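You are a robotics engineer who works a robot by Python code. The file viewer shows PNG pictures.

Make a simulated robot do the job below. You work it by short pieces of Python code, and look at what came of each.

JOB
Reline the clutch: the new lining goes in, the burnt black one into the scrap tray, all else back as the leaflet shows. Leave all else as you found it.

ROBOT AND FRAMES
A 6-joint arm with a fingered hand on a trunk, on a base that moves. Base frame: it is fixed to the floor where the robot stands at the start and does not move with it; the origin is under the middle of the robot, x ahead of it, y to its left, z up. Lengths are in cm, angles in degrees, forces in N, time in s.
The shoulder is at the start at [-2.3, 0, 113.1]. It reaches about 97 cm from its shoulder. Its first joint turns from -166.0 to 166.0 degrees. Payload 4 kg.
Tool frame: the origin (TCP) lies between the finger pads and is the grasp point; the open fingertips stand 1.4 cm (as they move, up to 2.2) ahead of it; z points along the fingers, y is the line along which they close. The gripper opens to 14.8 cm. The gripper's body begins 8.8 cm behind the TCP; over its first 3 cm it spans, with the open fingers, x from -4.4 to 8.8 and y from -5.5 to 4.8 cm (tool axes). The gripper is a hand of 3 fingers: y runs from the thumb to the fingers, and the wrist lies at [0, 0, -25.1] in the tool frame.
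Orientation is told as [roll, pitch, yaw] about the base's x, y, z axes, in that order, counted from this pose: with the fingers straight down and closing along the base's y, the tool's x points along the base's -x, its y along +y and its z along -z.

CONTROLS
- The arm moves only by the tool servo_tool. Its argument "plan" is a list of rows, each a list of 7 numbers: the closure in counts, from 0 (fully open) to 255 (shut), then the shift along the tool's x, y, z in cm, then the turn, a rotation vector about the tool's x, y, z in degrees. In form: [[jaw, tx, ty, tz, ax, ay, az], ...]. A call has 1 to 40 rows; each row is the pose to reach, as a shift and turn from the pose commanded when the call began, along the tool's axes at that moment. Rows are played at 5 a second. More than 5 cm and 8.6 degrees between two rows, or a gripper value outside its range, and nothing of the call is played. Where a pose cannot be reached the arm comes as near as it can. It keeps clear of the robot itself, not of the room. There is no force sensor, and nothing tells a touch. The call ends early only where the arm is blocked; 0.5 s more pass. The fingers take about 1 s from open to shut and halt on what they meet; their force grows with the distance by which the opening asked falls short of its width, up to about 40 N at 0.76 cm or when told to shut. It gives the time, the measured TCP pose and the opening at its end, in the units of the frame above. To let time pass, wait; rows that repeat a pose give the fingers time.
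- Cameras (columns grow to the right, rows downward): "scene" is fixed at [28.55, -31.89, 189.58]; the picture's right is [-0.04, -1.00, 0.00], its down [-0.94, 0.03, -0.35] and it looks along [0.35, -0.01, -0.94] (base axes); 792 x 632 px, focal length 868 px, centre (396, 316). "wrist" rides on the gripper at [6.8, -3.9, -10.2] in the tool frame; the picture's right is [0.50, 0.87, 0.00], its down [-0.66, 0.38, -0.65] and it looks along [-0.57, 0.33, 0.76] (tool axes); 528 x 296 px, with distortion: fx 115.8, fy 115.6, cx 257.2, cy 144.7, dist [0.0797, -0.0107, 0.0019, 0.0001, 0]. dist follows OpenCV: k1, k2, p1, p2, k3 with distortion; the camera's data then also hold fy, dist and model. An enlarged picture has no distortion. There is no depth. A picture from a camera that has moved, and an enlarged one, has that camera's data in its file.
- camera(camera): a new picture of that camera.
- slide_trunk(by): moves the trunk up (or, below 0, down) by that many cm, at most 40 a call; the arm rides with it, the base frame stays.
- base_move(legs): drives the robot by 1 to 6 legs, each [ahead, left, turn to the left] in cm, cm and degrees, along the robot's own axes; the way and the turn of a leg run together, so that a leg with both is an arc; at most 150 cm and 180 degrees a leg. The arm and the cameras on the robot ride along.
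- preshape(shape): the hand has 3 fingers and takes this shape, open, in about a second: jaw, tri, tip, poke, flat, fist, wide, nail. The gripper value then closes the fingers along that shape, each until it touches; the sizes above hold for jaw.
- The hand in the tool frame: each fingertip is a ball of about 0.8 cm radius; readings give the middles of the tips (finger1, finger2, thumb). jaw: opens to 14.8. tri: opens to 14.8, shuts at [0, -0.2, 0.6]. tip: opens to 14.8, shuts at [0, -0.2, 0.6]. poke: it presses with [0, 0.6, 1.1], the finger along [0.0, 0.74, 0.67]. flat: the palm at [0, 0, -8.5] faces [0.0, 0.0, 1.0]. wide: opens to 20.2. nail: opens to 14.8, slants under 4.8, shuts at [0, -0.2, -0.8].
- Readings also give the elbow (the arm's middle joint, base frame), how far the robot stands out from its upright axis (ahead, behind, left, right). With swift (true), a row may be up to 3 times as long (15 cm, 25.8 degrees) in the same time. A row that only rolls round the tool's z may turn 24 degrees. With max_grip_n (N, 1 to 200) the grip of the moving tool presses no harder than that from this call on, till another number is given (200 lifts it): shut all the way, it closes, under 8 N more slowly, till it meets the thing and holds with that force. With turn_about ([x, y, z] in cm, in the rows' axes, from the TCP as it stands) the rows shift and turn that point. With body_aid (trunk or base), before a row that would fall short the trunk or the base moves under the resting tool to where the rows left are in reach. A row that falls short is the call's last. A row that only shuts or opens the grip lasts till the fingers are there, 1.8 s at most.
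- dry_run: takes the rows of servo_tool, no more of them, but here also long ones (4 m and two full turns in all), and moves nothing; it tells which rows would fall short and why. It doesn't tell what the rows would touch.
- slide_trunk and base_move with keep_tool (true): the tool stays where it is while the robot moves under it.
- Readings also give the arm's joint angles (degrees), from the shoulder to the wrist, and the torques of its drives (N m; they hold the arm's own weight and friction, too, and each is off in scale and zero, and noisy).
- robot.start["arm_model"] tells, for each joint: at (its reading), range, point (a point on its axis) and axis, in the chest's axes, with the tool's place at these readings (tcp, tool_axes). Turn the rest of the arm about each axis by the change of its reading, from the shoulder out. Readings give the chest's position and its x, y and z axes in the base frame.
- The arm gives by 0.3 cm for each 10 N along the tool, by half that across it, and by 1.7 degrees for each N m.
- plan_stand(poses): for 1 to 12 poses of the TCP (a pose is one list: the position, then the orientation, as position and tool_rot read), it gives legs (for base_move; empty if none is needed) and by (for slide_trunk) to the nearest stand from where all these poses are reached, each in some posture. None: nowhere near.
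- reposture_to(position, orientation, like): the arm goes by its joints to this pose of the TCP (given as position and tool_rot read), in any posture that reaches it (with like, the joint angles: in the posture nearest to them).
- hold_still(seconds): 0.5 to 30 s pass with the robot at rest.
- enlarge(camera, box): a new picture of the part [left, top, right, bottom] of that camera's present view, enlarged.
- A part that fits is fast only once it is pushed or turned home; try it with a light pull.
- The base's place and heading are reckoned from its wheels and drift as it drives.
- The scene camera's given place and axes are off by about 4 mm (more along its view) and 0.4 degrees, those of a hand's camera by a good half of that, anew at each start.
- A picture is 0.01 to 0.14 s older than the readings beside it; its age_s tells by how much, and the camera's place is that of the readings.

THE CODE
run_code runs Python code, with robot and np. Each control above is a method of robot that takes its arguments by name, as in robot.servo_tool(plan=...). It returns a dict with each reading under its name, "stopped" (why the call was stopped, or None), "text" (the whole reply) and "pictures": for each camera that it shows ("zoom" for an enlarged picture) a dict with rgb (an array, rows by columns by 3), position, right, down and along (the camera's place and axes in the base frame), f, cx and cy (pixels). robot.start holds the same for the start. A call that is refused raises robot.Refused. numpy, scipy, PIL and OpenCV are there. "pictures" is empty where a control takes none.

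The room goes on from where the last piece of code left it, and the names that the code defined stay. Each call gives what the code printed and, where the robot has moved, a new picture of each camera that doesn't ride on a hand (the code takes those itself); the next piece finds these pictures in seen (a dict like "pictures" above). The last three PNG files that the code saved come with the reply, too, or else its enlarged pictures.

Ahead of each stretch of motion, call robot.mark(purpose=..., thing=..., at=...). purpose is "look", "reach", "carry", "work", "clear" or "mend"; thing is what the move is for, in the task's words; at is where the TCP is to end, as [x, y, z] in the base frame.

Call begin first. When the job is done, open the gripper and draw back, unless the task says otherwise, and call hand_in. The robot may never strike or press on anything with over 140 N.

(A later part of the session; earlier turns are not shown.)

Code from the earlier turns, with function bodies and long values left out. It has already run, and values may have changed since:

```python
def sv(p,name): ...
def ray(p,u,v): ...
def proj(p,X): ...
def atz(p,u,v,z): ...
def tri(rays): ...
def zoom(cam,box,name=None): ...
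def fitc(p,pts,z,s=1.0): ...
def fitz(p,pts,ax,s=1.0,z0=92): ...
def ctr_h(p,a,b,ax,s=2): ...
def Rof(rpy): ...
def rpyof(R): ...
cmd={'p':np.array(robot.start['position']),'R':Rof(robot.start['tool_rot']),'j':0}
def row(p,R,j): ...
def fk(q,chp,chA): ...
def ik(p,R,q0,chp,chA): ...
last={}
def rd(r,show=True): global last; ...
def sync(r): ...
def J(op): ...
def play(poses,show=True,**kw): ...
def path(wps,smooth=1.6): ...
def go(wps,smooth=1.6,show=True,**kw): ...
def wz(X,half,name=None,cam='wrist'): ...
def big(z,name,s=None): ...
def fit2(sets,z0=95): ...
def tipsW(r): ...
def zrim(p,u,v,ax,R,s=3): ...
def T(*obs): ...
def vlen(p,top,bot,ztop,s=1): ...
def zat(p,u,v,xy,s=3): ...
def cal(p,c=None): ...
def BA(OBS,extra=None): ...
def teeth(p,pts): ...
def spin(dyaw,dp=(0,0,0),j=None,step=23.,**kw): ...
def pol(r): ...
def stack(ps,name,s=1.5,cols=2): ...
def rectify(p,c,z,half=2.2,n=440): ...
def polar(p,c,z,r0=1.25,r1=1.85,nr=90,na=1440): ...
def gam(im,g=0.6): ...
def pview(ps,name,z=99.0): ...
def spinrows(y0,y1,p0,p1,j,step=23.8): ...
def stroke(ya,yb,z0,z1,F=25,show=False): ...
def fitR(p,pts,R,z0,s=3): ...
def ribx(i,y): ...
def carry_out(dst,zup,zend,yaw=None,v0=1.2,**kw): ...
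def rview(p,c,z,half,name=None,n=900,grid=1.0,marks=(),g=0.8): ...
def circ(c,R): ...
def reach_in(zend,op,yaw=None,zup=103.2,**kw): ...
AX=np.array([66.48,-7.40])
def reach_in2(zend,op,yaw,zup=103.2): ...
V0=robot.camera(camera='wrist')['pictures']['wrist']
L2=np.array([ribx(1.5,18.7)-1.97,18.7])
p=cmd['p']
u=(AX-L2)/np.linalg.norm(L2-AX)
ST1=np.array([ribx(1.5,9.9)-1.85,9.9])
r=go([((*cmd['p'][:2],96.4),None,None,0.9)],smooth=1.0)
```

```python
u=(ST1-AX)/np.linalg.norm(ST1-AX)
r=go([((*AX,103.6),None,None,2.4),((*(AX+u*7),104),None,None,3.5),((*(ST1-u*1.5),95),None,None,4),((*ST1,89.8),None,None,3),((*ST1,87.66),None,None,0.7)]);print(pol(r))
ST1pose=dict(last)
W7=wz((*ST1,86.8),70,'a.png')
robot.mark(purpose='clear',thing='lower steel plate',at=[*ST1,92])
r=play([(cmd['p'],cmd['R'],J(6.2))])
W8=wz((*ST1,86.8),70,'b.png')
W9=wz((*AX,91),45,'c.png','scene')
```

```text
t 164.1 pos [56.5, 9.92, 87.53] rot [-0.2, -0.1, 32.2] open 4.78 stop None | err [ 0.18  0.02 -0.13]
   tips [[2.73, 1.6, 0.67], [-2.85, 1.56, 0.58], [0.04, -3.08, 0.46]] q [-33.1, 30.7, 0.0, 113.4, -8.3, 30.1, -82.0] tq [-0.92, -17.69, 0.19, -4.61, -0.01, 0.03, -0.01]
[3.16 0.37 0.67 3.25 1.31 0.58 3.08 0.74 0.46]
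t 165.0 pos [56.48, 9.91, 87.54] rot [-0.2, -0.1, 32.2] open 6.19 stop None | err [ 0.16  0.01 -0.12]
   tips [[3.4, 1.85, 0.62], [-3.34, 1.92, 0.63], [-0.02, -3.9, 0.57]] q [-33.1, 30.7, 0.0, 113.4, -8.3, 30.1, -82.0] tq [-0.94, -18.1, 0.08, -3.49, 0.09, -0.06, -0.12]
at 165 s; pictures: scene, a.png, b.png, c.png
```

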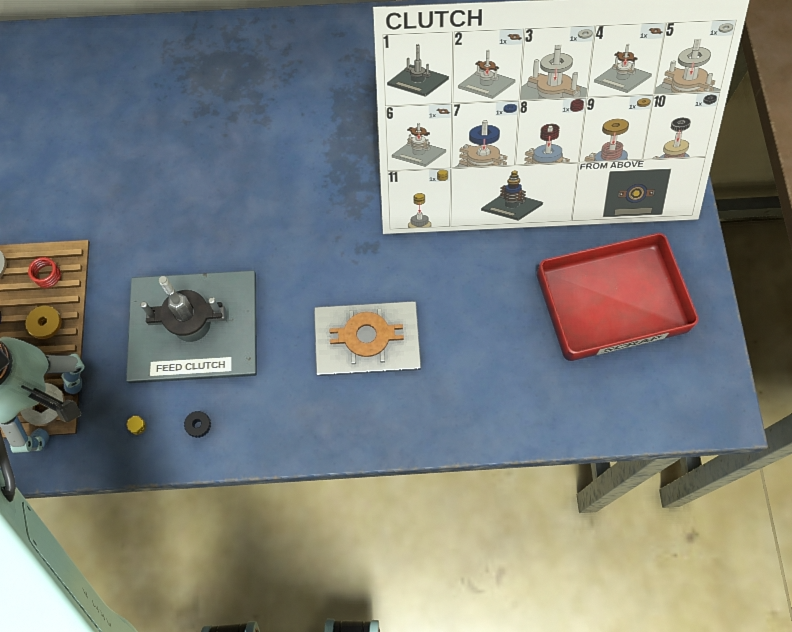

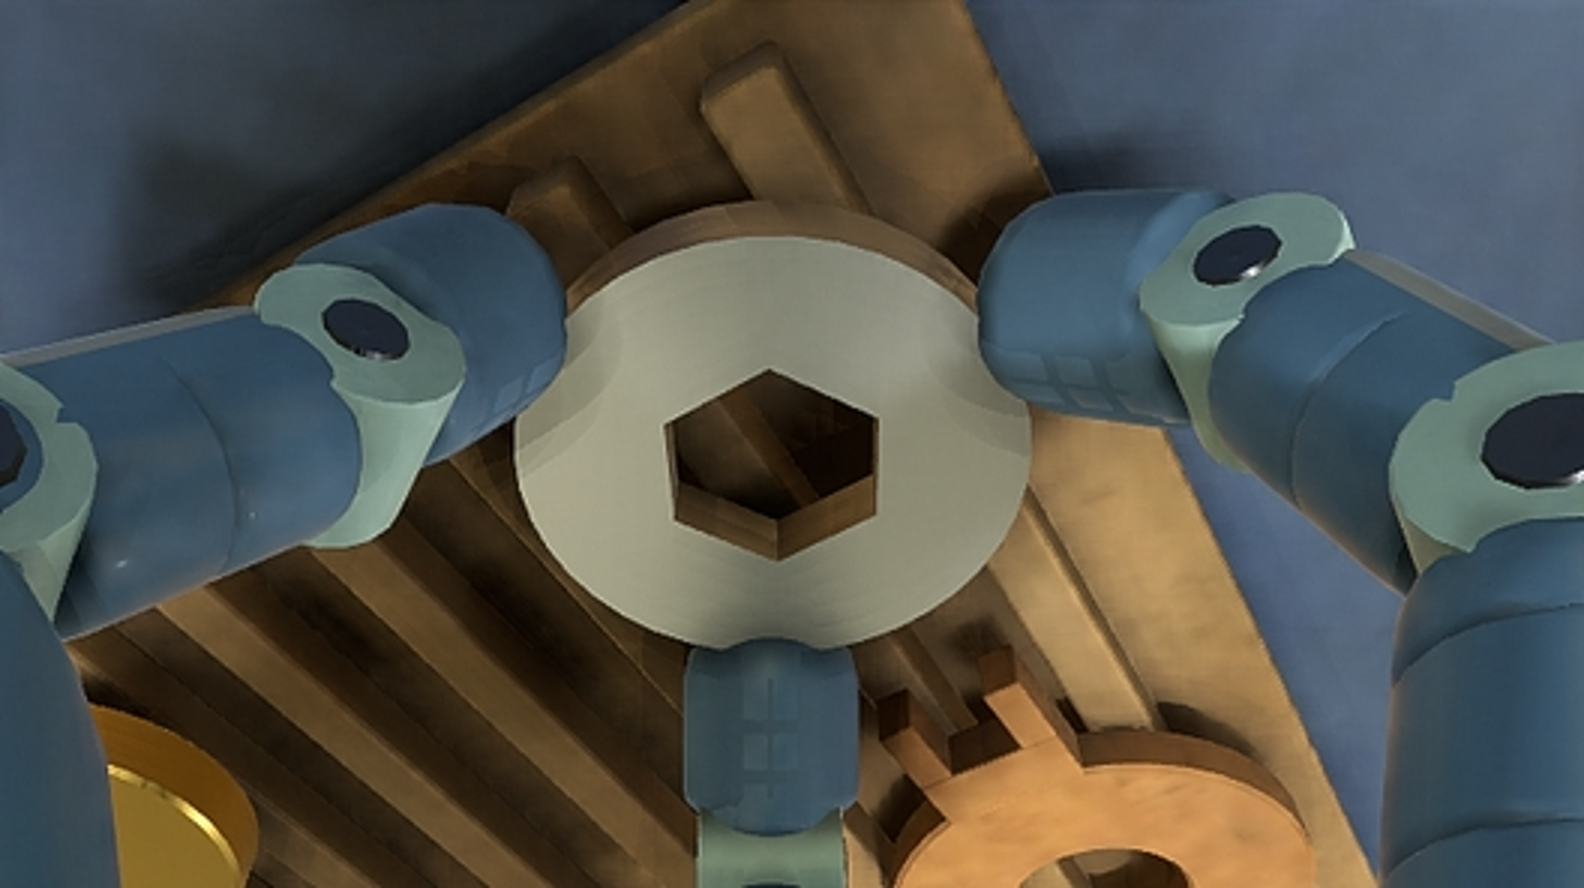

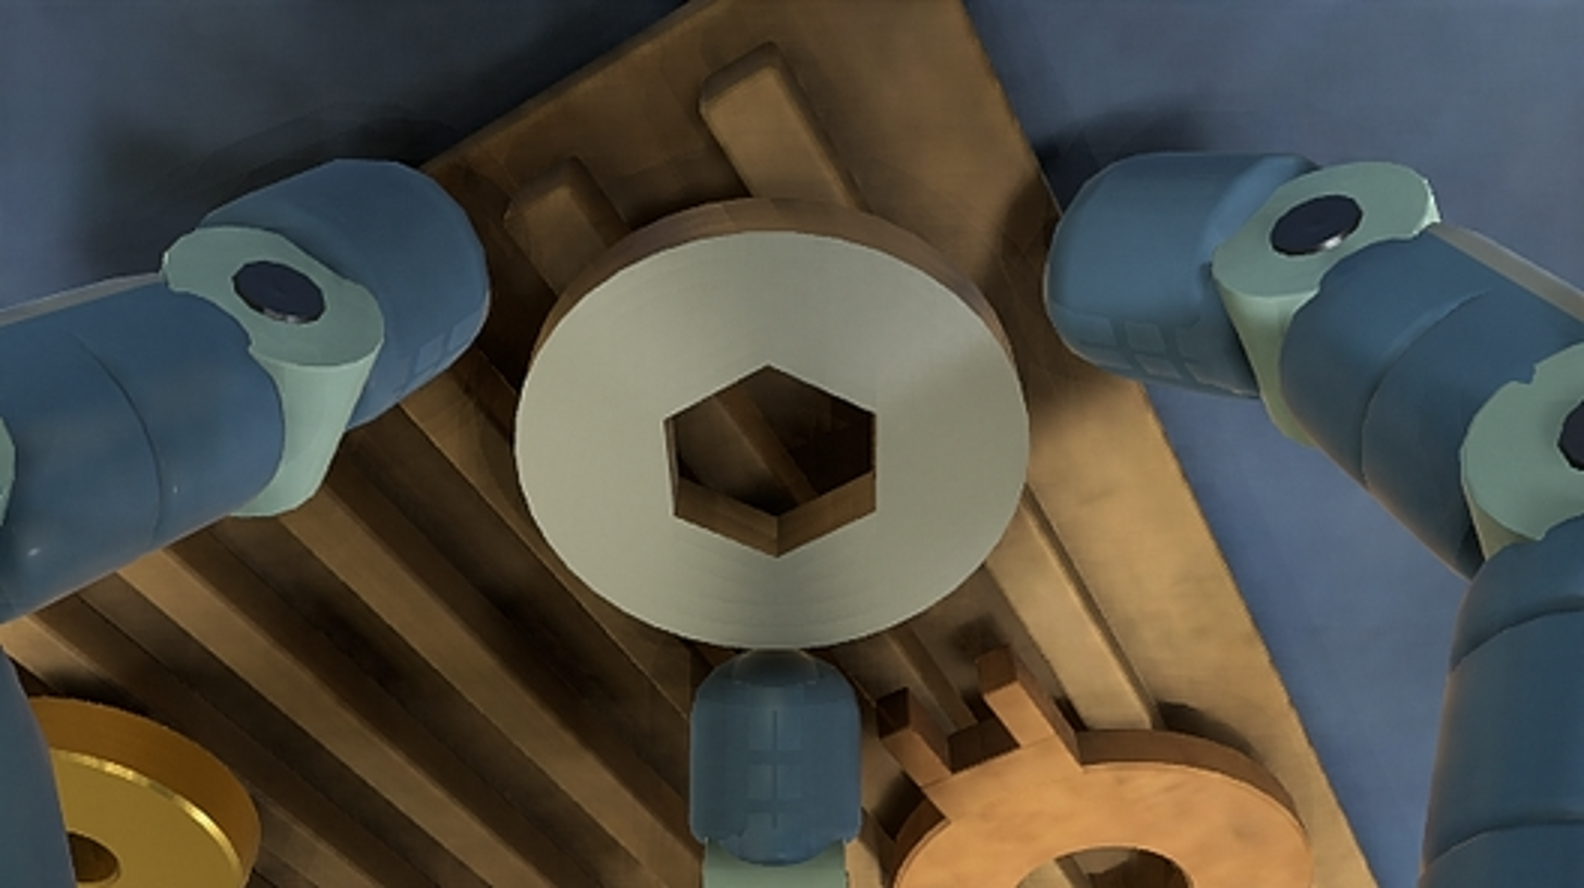

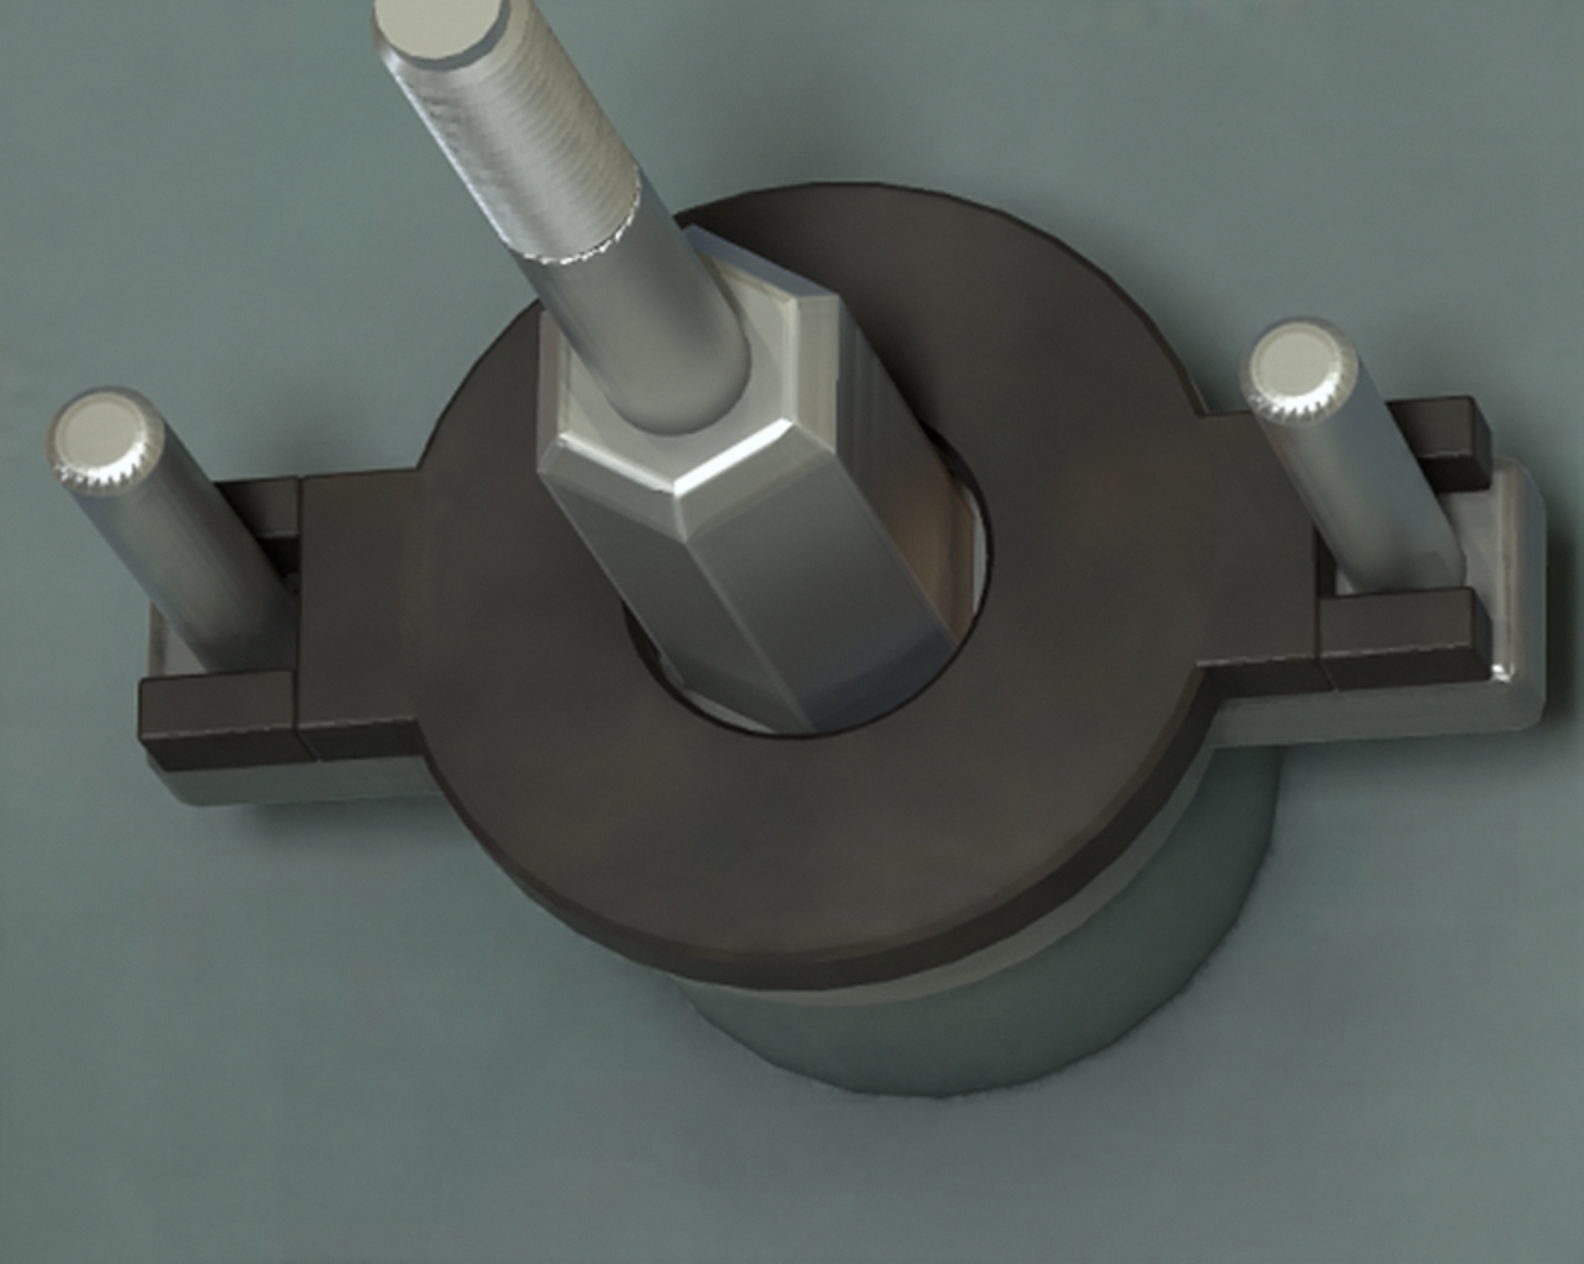

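```python
robot.mark(purpose='reach',thing='burnt lining',at=[*AX,91.2])
AXc=AX-[0.05,0.04]
p=cmd['p'];u=(AX-ST1)/np.linalg.norm(ST1-AX)
r=go([((*p[:2],p[2]+3),None,None,2.2),((*(p[:2]+u*2),p[2]+9),None,None,4),((*(AX-u*8),103.5),None,J(7.1),4),((*AXc,103.8),None,None,3.5),((*AXc,94.2),None,None,2.8),((*AXc,92.1),None,None,1.2),((*AXc,91.4),None,None,0.25)])
X0=wz((*AX,90.3),70,'a.png')
```

```text
t 168.8 pos [66.45, -7.59, 91.7] rot [-0.2, -0.2, 32.1] open 7.04 stop None | err [ 0.02 -0.15  0.3 ]
   tips [[3.72, 2.16, 0.64], [-3.68, 2.23, 0.65], [-0.05, -4.33, 0.57]] q [-9.0, 28.1, 0.0, 106.3, -2.1, 38.2, -111.5] tq [0.16, -11.93, 0.26, -3.13, 0.01, -0.11, -0.07]
at 169 s; pictures: scene, a.png
```

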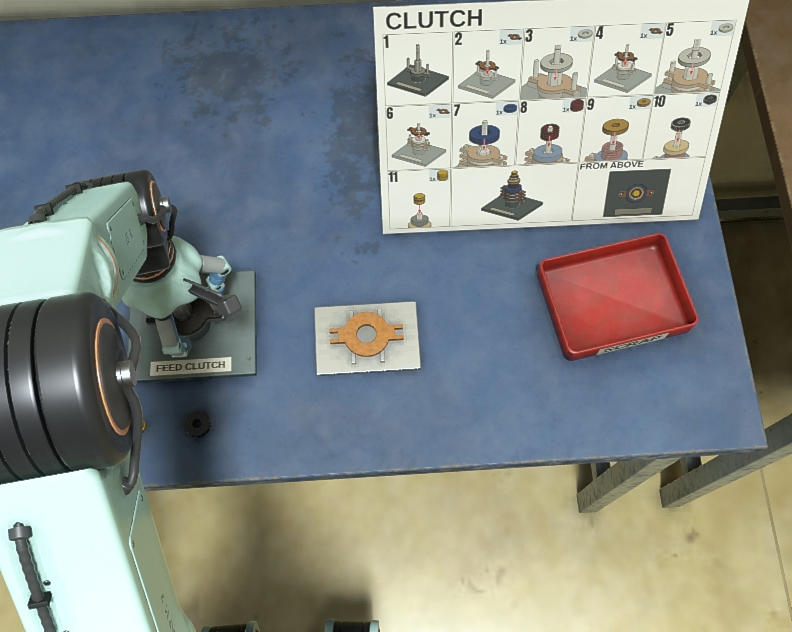

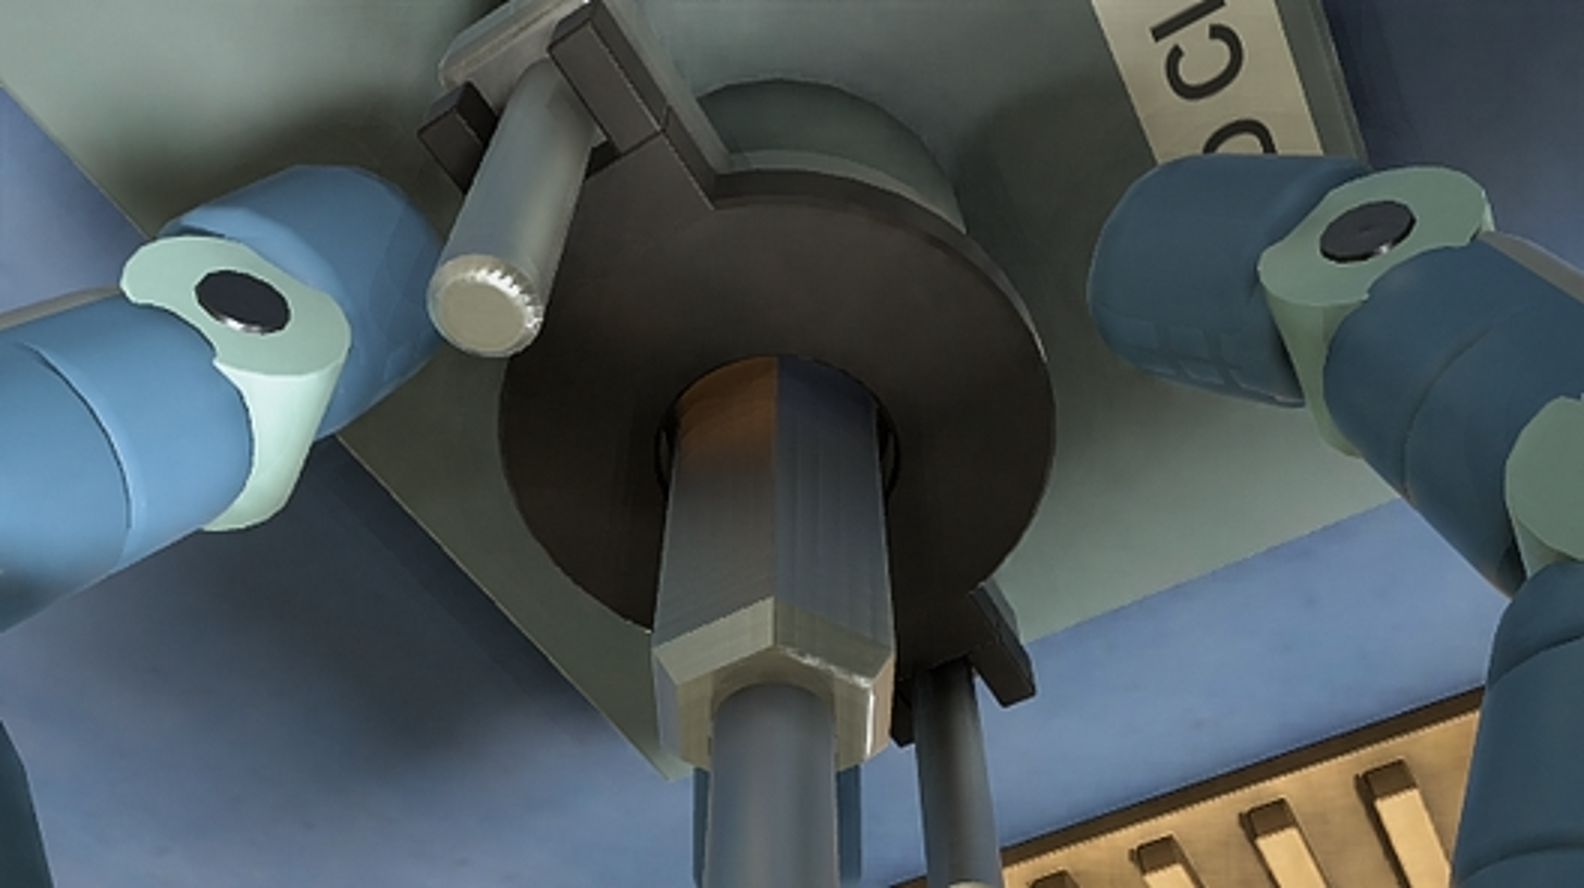

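```python
r=play([(cmd['p'],cmd['R'],255)],max_grip_n=6);print(pol(r),tipsW(r).mean(0))
X1=wz((*AX,90.3),70,'a.png')
```

```text
t 170.1 pos [66.44, -7.59, 91.73] rot [-0.3, -0.2, 32.2] open 5.31 stop None | err [ 0.01 -0.15  0.33]
   tips [[2.79, 1.64, 0.55], [-2.92, 1.58, 0.49], [-0.05, -3.31, 0.45]] q [-9.0, 28.0, 0.0, 106.4, -2.1, 38.2, -111.5] tq [0.22, -12.8, 0.68, -2.87, 0.04, 0.07, -0.11]
[ 3.24  0.45  0.55  3.32  1.58  0.49  3.31 -0.87  0.45] [66.51 -7.58 91.23]
at 170 s; pictures: scene, a.png
```

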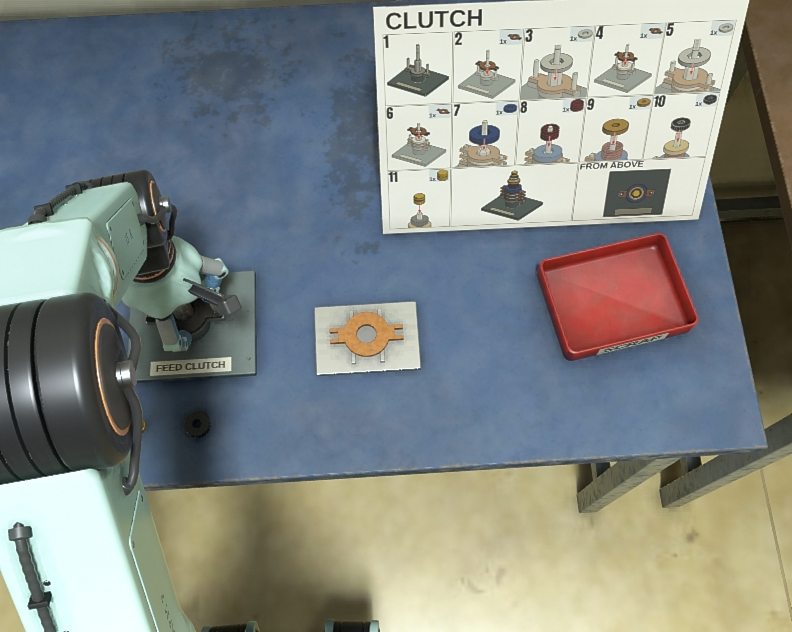

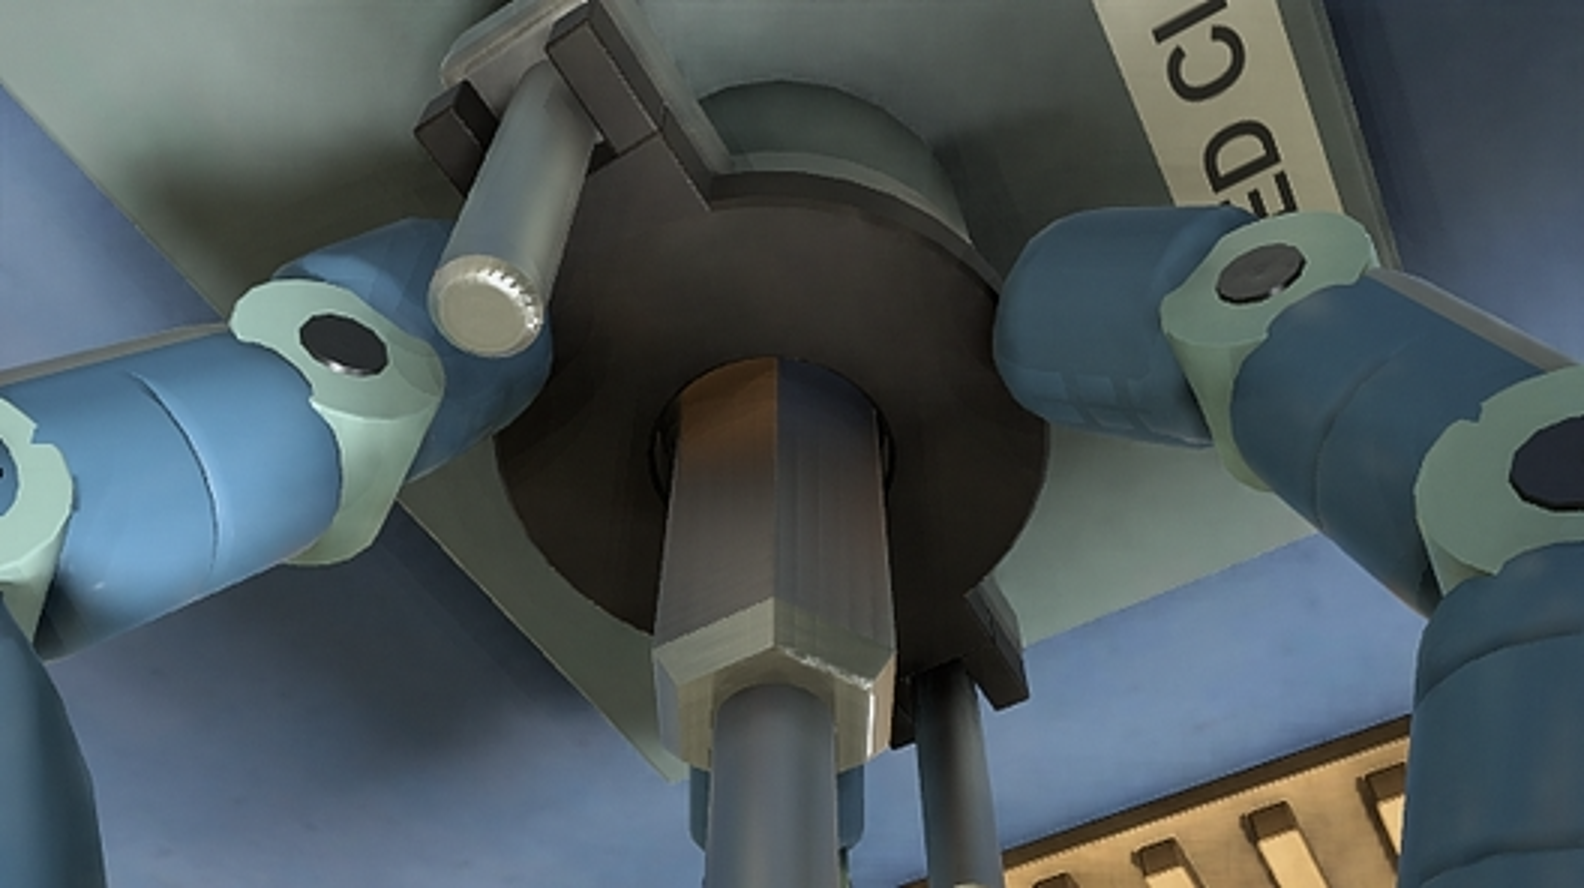

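```python
robot.mark(purpose='carry',thing='burnt lining',at=[*AX,93.4])
r=go([((*AXc,93.4),None,None,0.5)],smooth=0.8);print(pol(r))
X2=wz((*AX,92),70,'a.png')
```

```text
t 171.6 pos [66.39, -7.38, 93.26] rot [-0.1, 0.0, 32.3] open 4.61 stop None | err [-0.04  0.06 -0.14]
   tips [[2.57, 1.43, 0.48], [-2.63, 1.4, 0.52], [-0.01, -2.68, 0.42]] q [-9.1, 26.3, 0.0, 106.0, -2.0, 40.5, -111.6] tq [0.39, -17.83, 0.12, -6.32, -0.2, -0.32, 0.02]
[ 2.94 -0.91  0.48  2.98  1.97  0.52  2.68 -0.21  0.42]
at 173 s; pictures: scene, a.png
```

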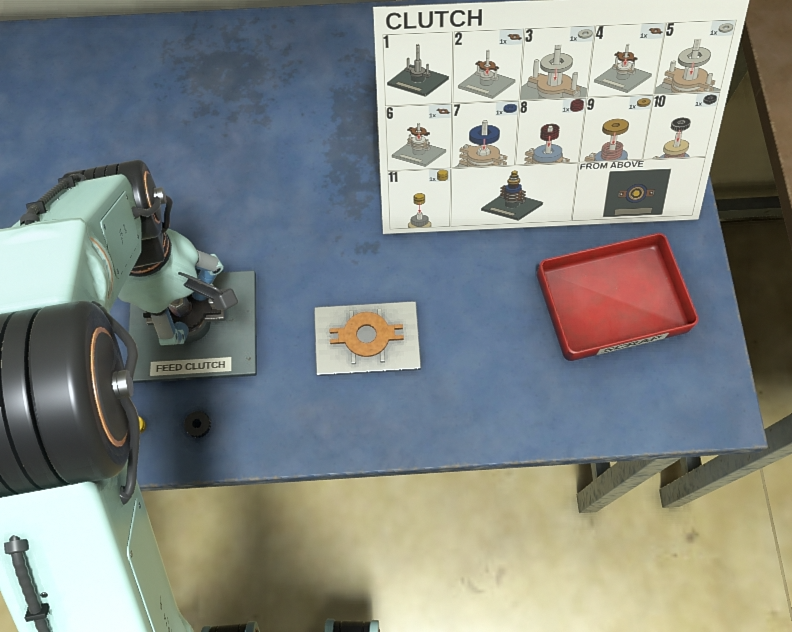

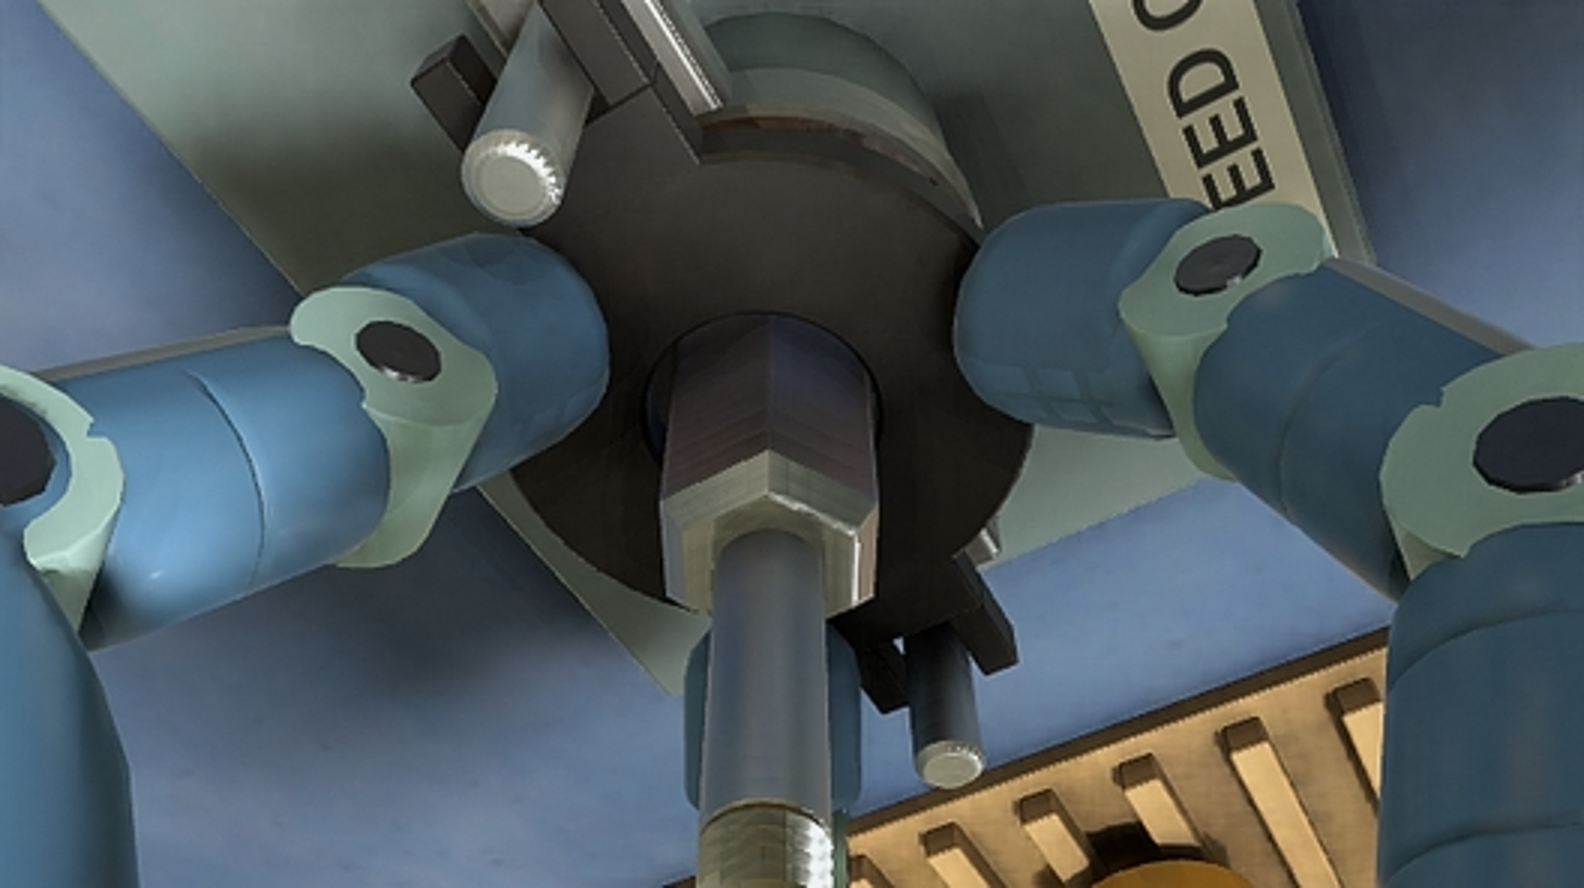

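```python
r=robot.camera(camera='wrist');print(r['text'])
X3=wz((*AX,92),70,'a.png')
X4=wz((*AX,91),45,'b.png','scene')
```

```text
taken
at 178 s; pictures: a.png, b.png
```

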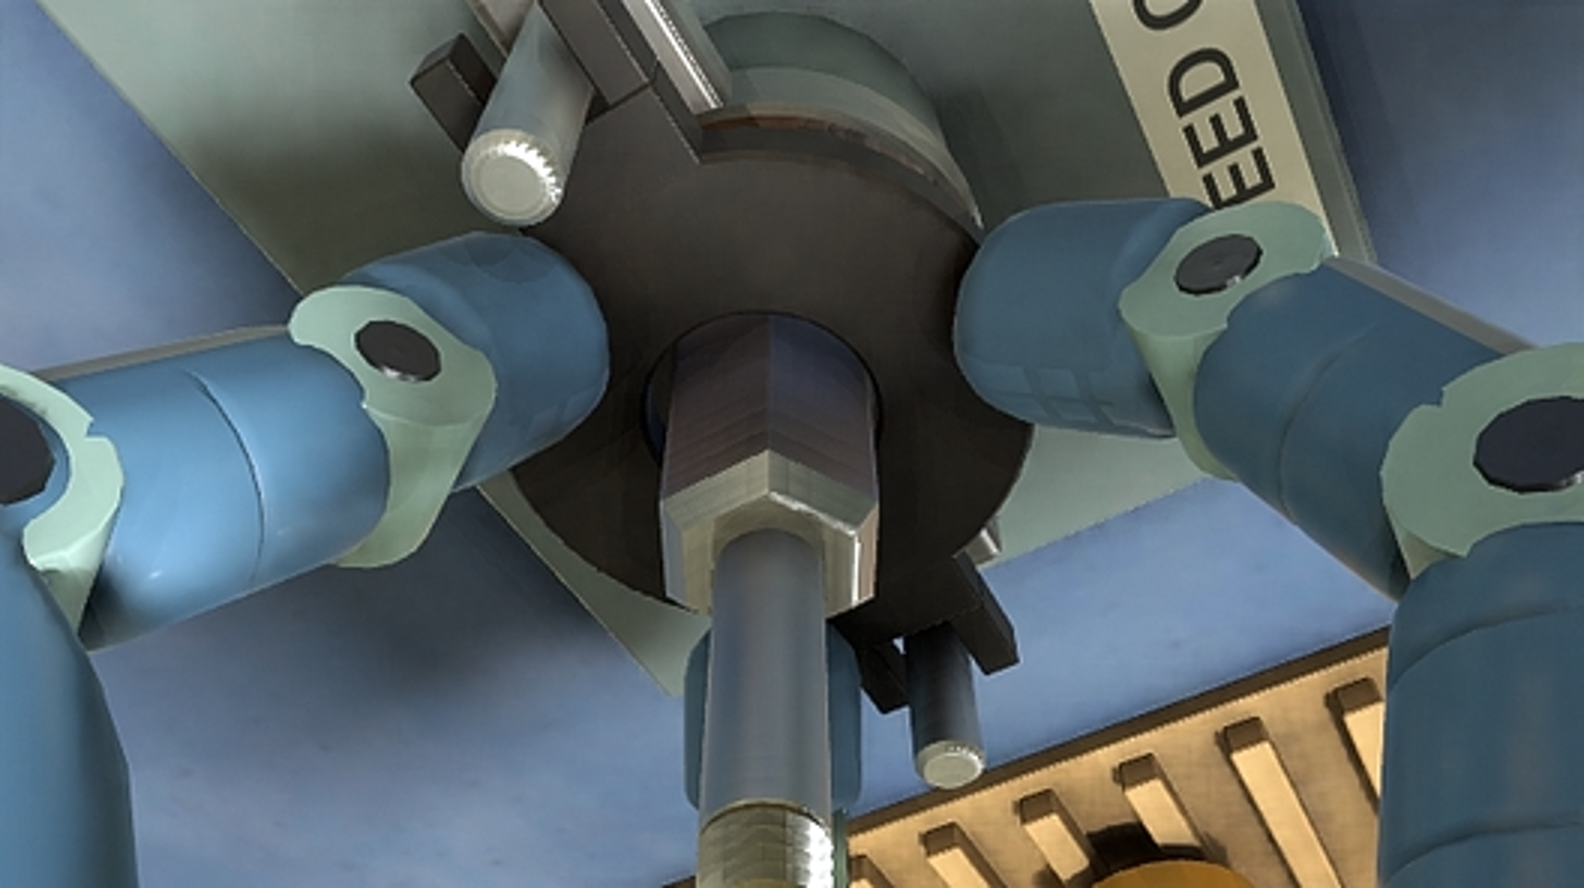

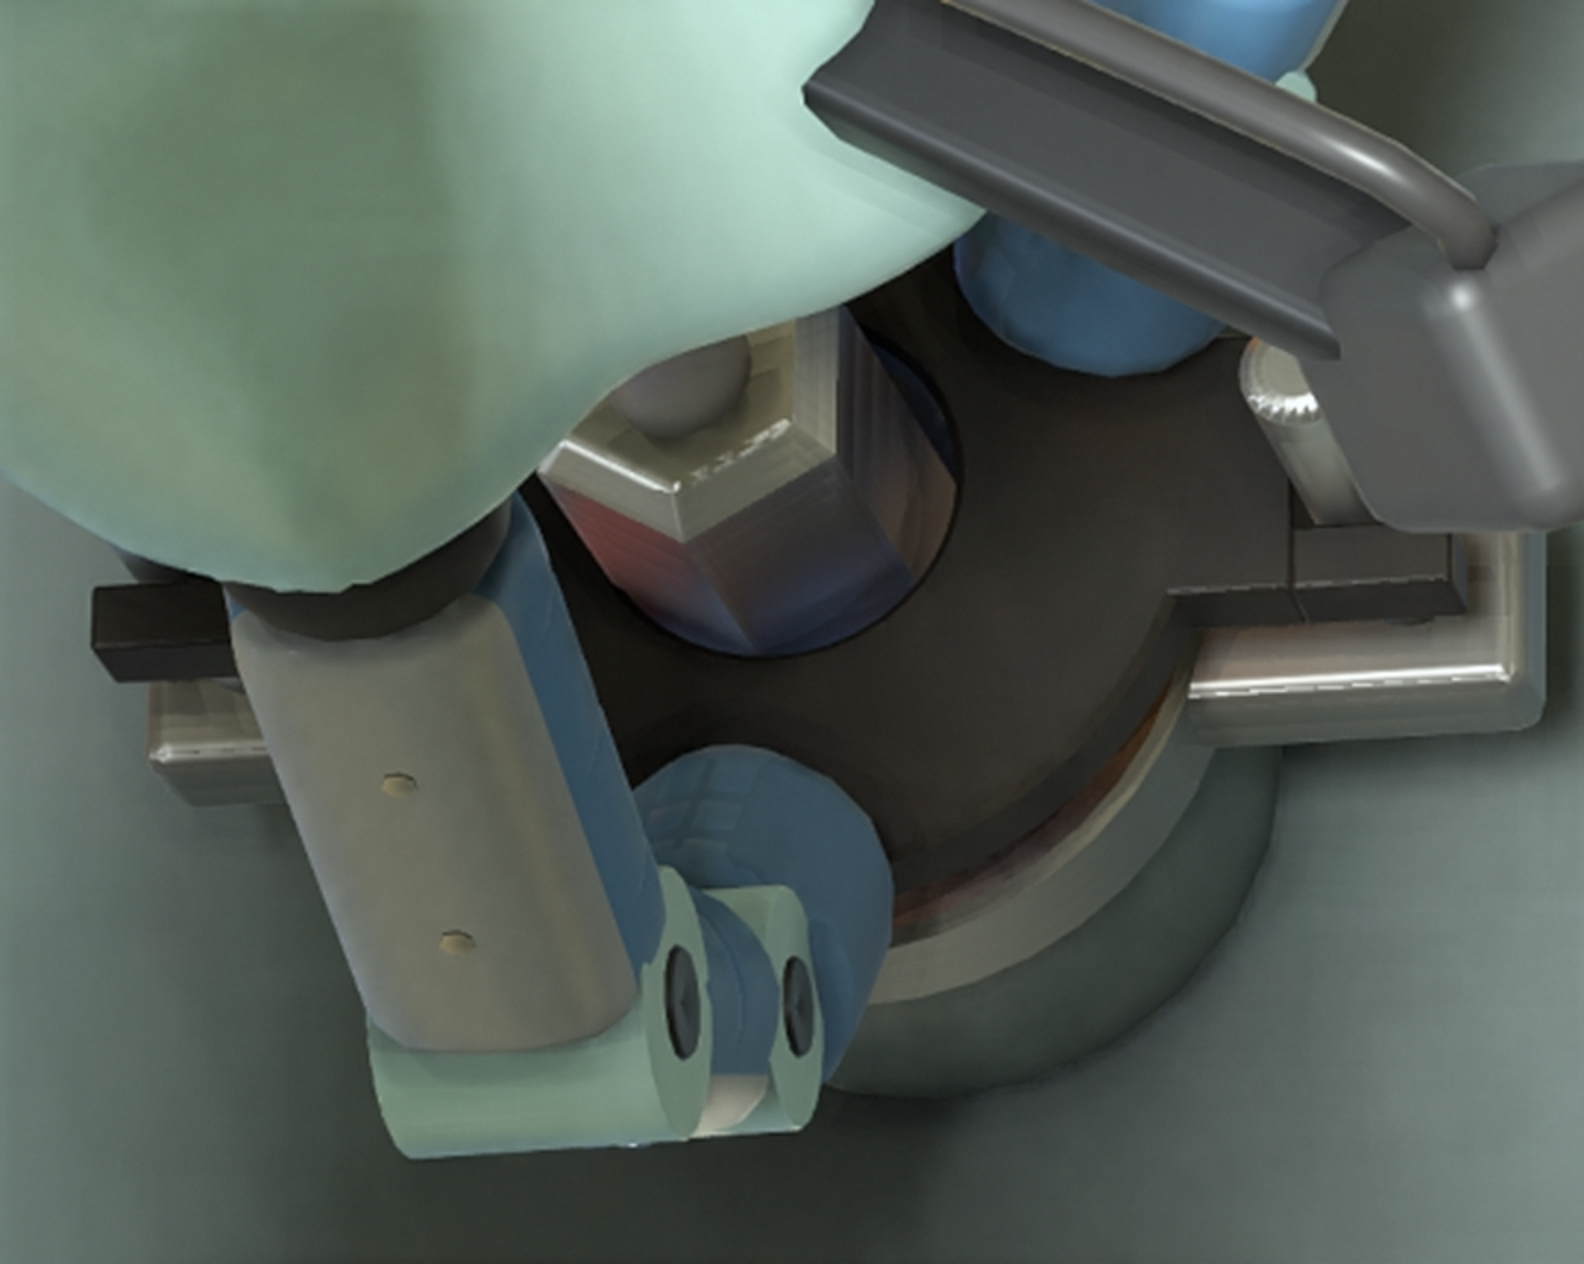

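```python
robot.mark(purpose='carry',thing='burnt lining',at=[*AX,97.2])
r=go([((*(AXc+[0.03,-0.03]),97.2),None,None,0.5)],smooth=1.0);print(pol(r))
X5=wz((*AX,95),70,'a.png')
X6=wz((*AX,94),45,'b.png','scene')
```

```text
t 180.7 pos [66.44, -7.54, 97.18] rot [-0.2, 0.0, 32.2] open 0.42 stop None | err [-0.02 -0.07 -0.02]
   tips [[1.05, 0.51, 0.71], [-1.1, 0.62, 0.68], [0.0, -1.12, 0.59]] q [-9.0, 22.4, 0.0, 104.8, -1.8, 45.6, -111.8] tq [-0.14, -16.72, 0.3, -5.98, -0.01, 0.11, -0.03]
[ 1.17 -4.09  0.71  1.26  0.59  0.68  1.12  0.    0.59]
at 181 s; pictures: scene, a.png, b.png
```

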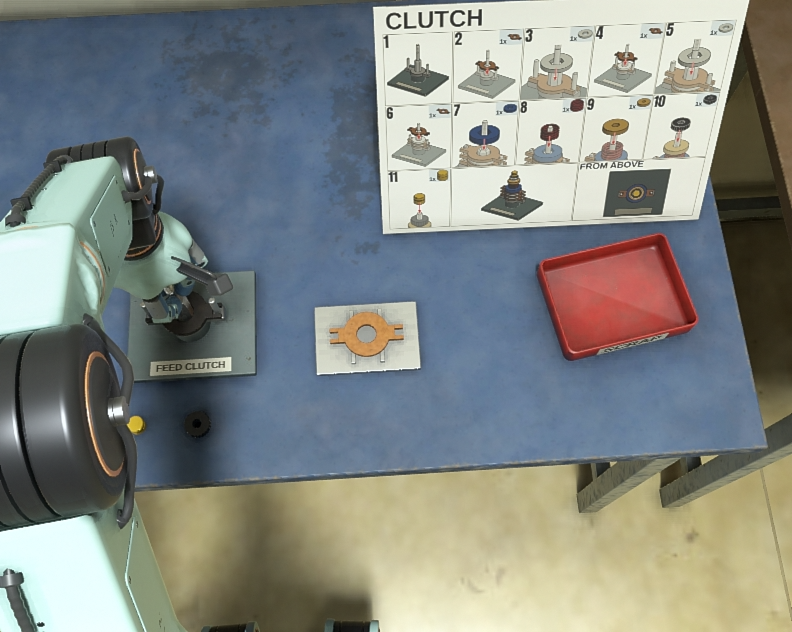

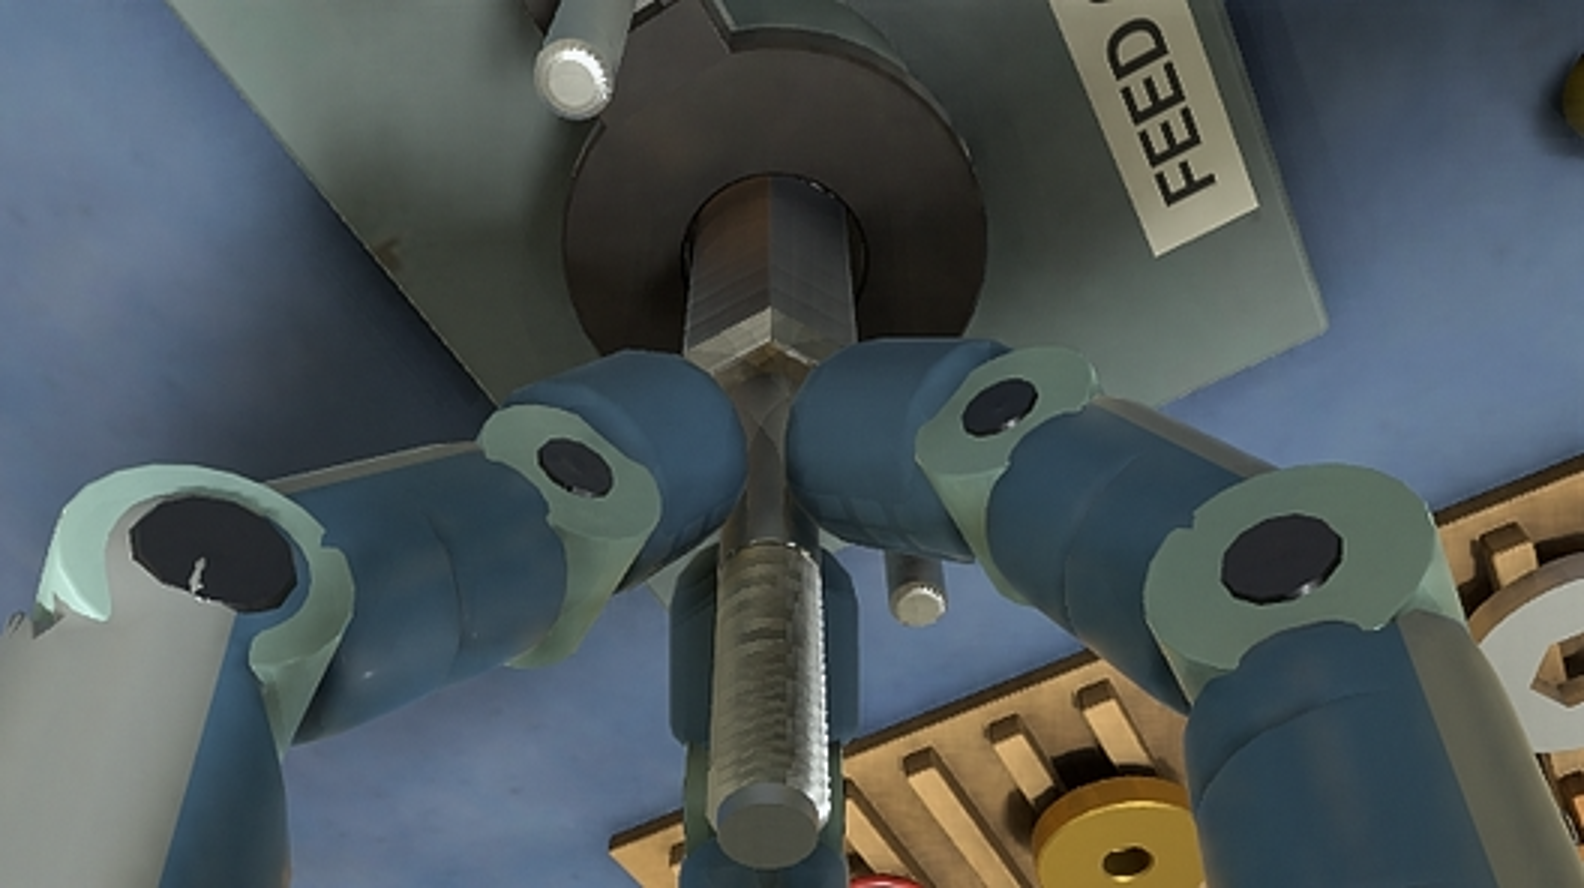

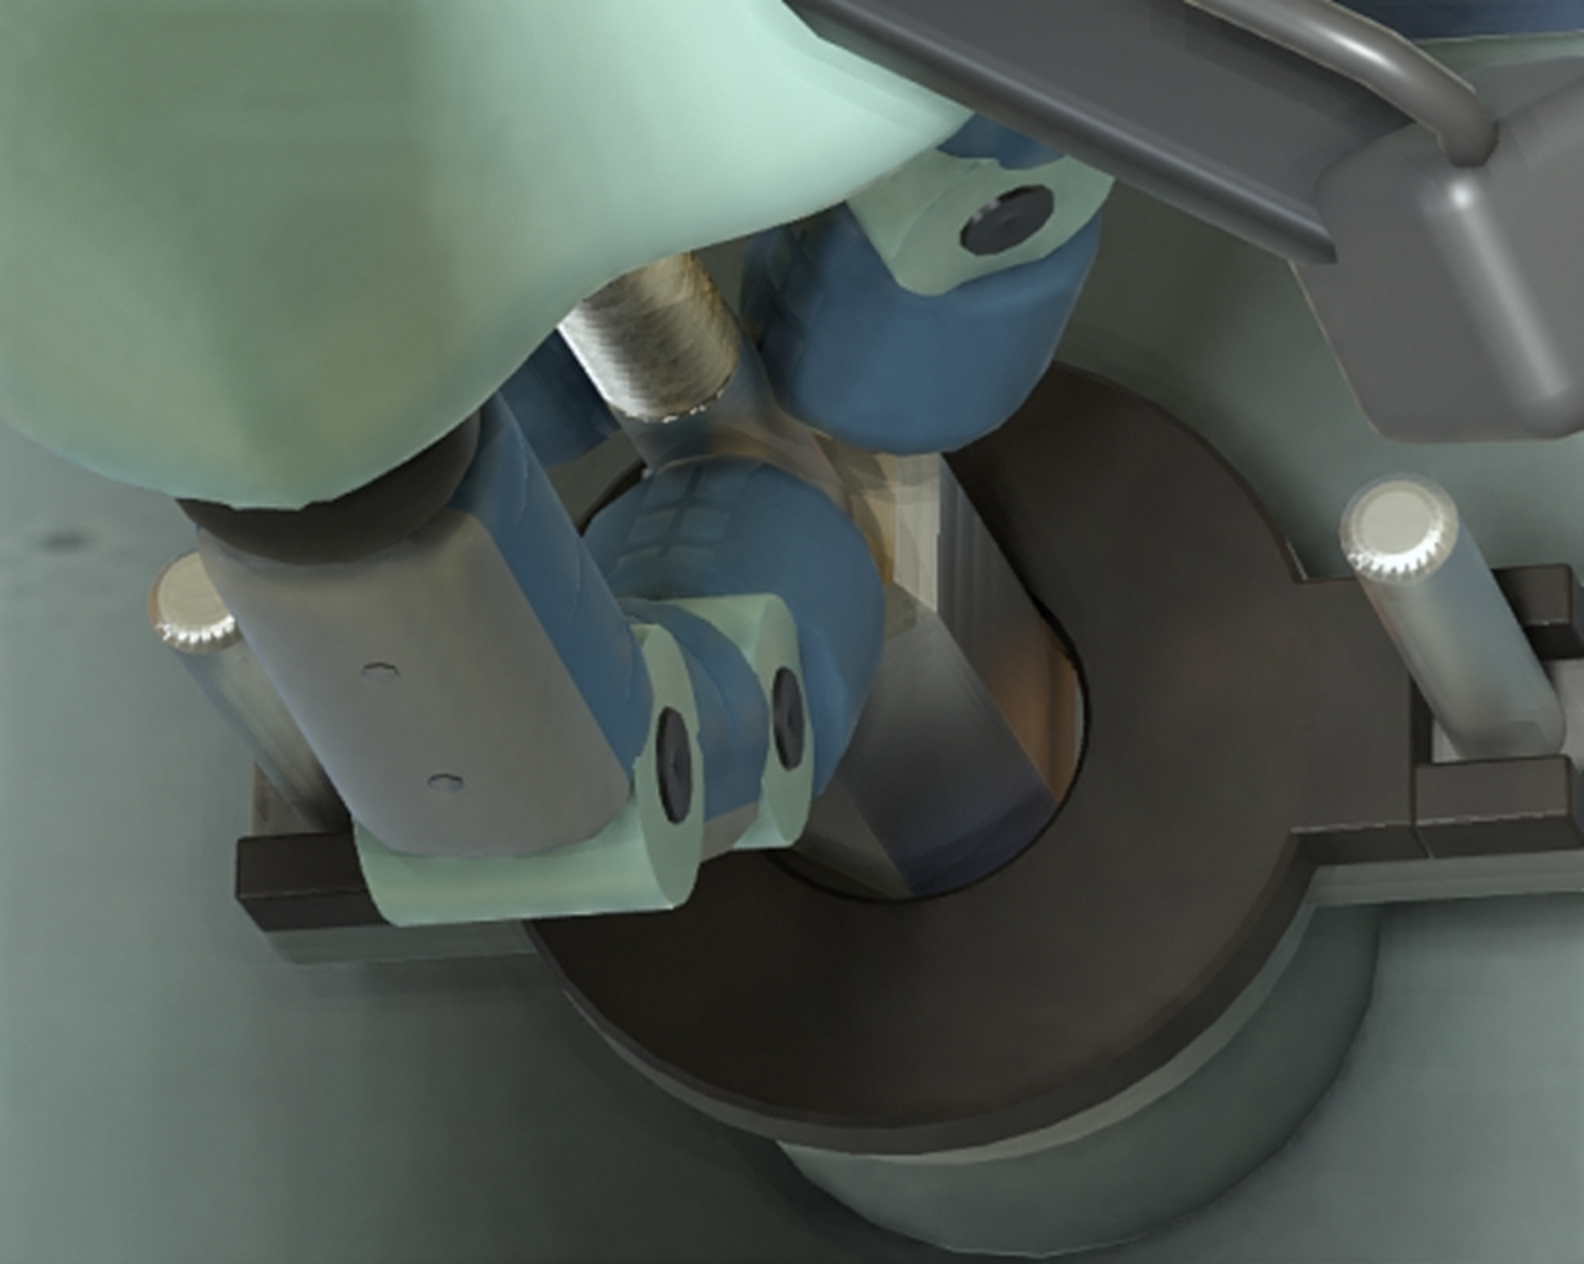

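```python
robot.mark(purpose='mend',thing='burnt lining',at=[*AX,97.2])
r=robot.preshape(shape='flat');cmd['j']=0;rd(r);print(pol(r));print(r['text'])
Y0=robot.camera(camera='wrist')['pictures']['wrist'];big(Y0,'a.png',3)
```

```text
t 181.6 pos [67.18, -8.48, 97.44] rot [-0.7, -0.3, 32.2] open 14.19 stop None | err [ 0.72 -1.01  0.24]
   tips [[1.18, 1.22, 1.43], [-1.58, 0.75, 1.47], [-0.02, 0.4, 0.87]] q [-8.4, 22.3, 0.0, 104.3, -2.4, 45.6, -112.0] tq [-14.85, -12.06, 0.27, 0.95, 4.81, 2.61, 0.06]
[   1.7    15.95    1.43    1.75    4.61    1.47    0.4  -177.14    0.87]
t: 181.6
position: [67.18, -8.48, 97.44]
tool_rot: [-0.7, -0.3, 32.2]
opening: 14.19
shape: flat
fingertips: [[1.18, 1.22, 1.43], [-1.58, 0.75, 1.47], [-0.02, 0.4, 0.87]]
joint angles: [-8.4, 22.3, 0.0, 104.3, -2.4, 45.6, -112.0]
joint torques: [-14.85, -12.06, 0.27, 0.95, 4.81, 2.61, 0.06]
elbow: [39.47, -12.48, 143.58]
trunk travel left (down, up): [-28.0, 3.7]
robot x, y, heading: [20.26, -15.03, 0.2]
stands out: [52.0, 27.3, 36.4, 26.0]
chest position: [14.98, -15.49, 113.41]
chest axes: [[0.9917, 0.0022, -0.1284], [-0.0018, 1.0, 0.0026], [0.1284, -0.0024, 0.9917]]
at 182 s; pictures: scene, a.png
```

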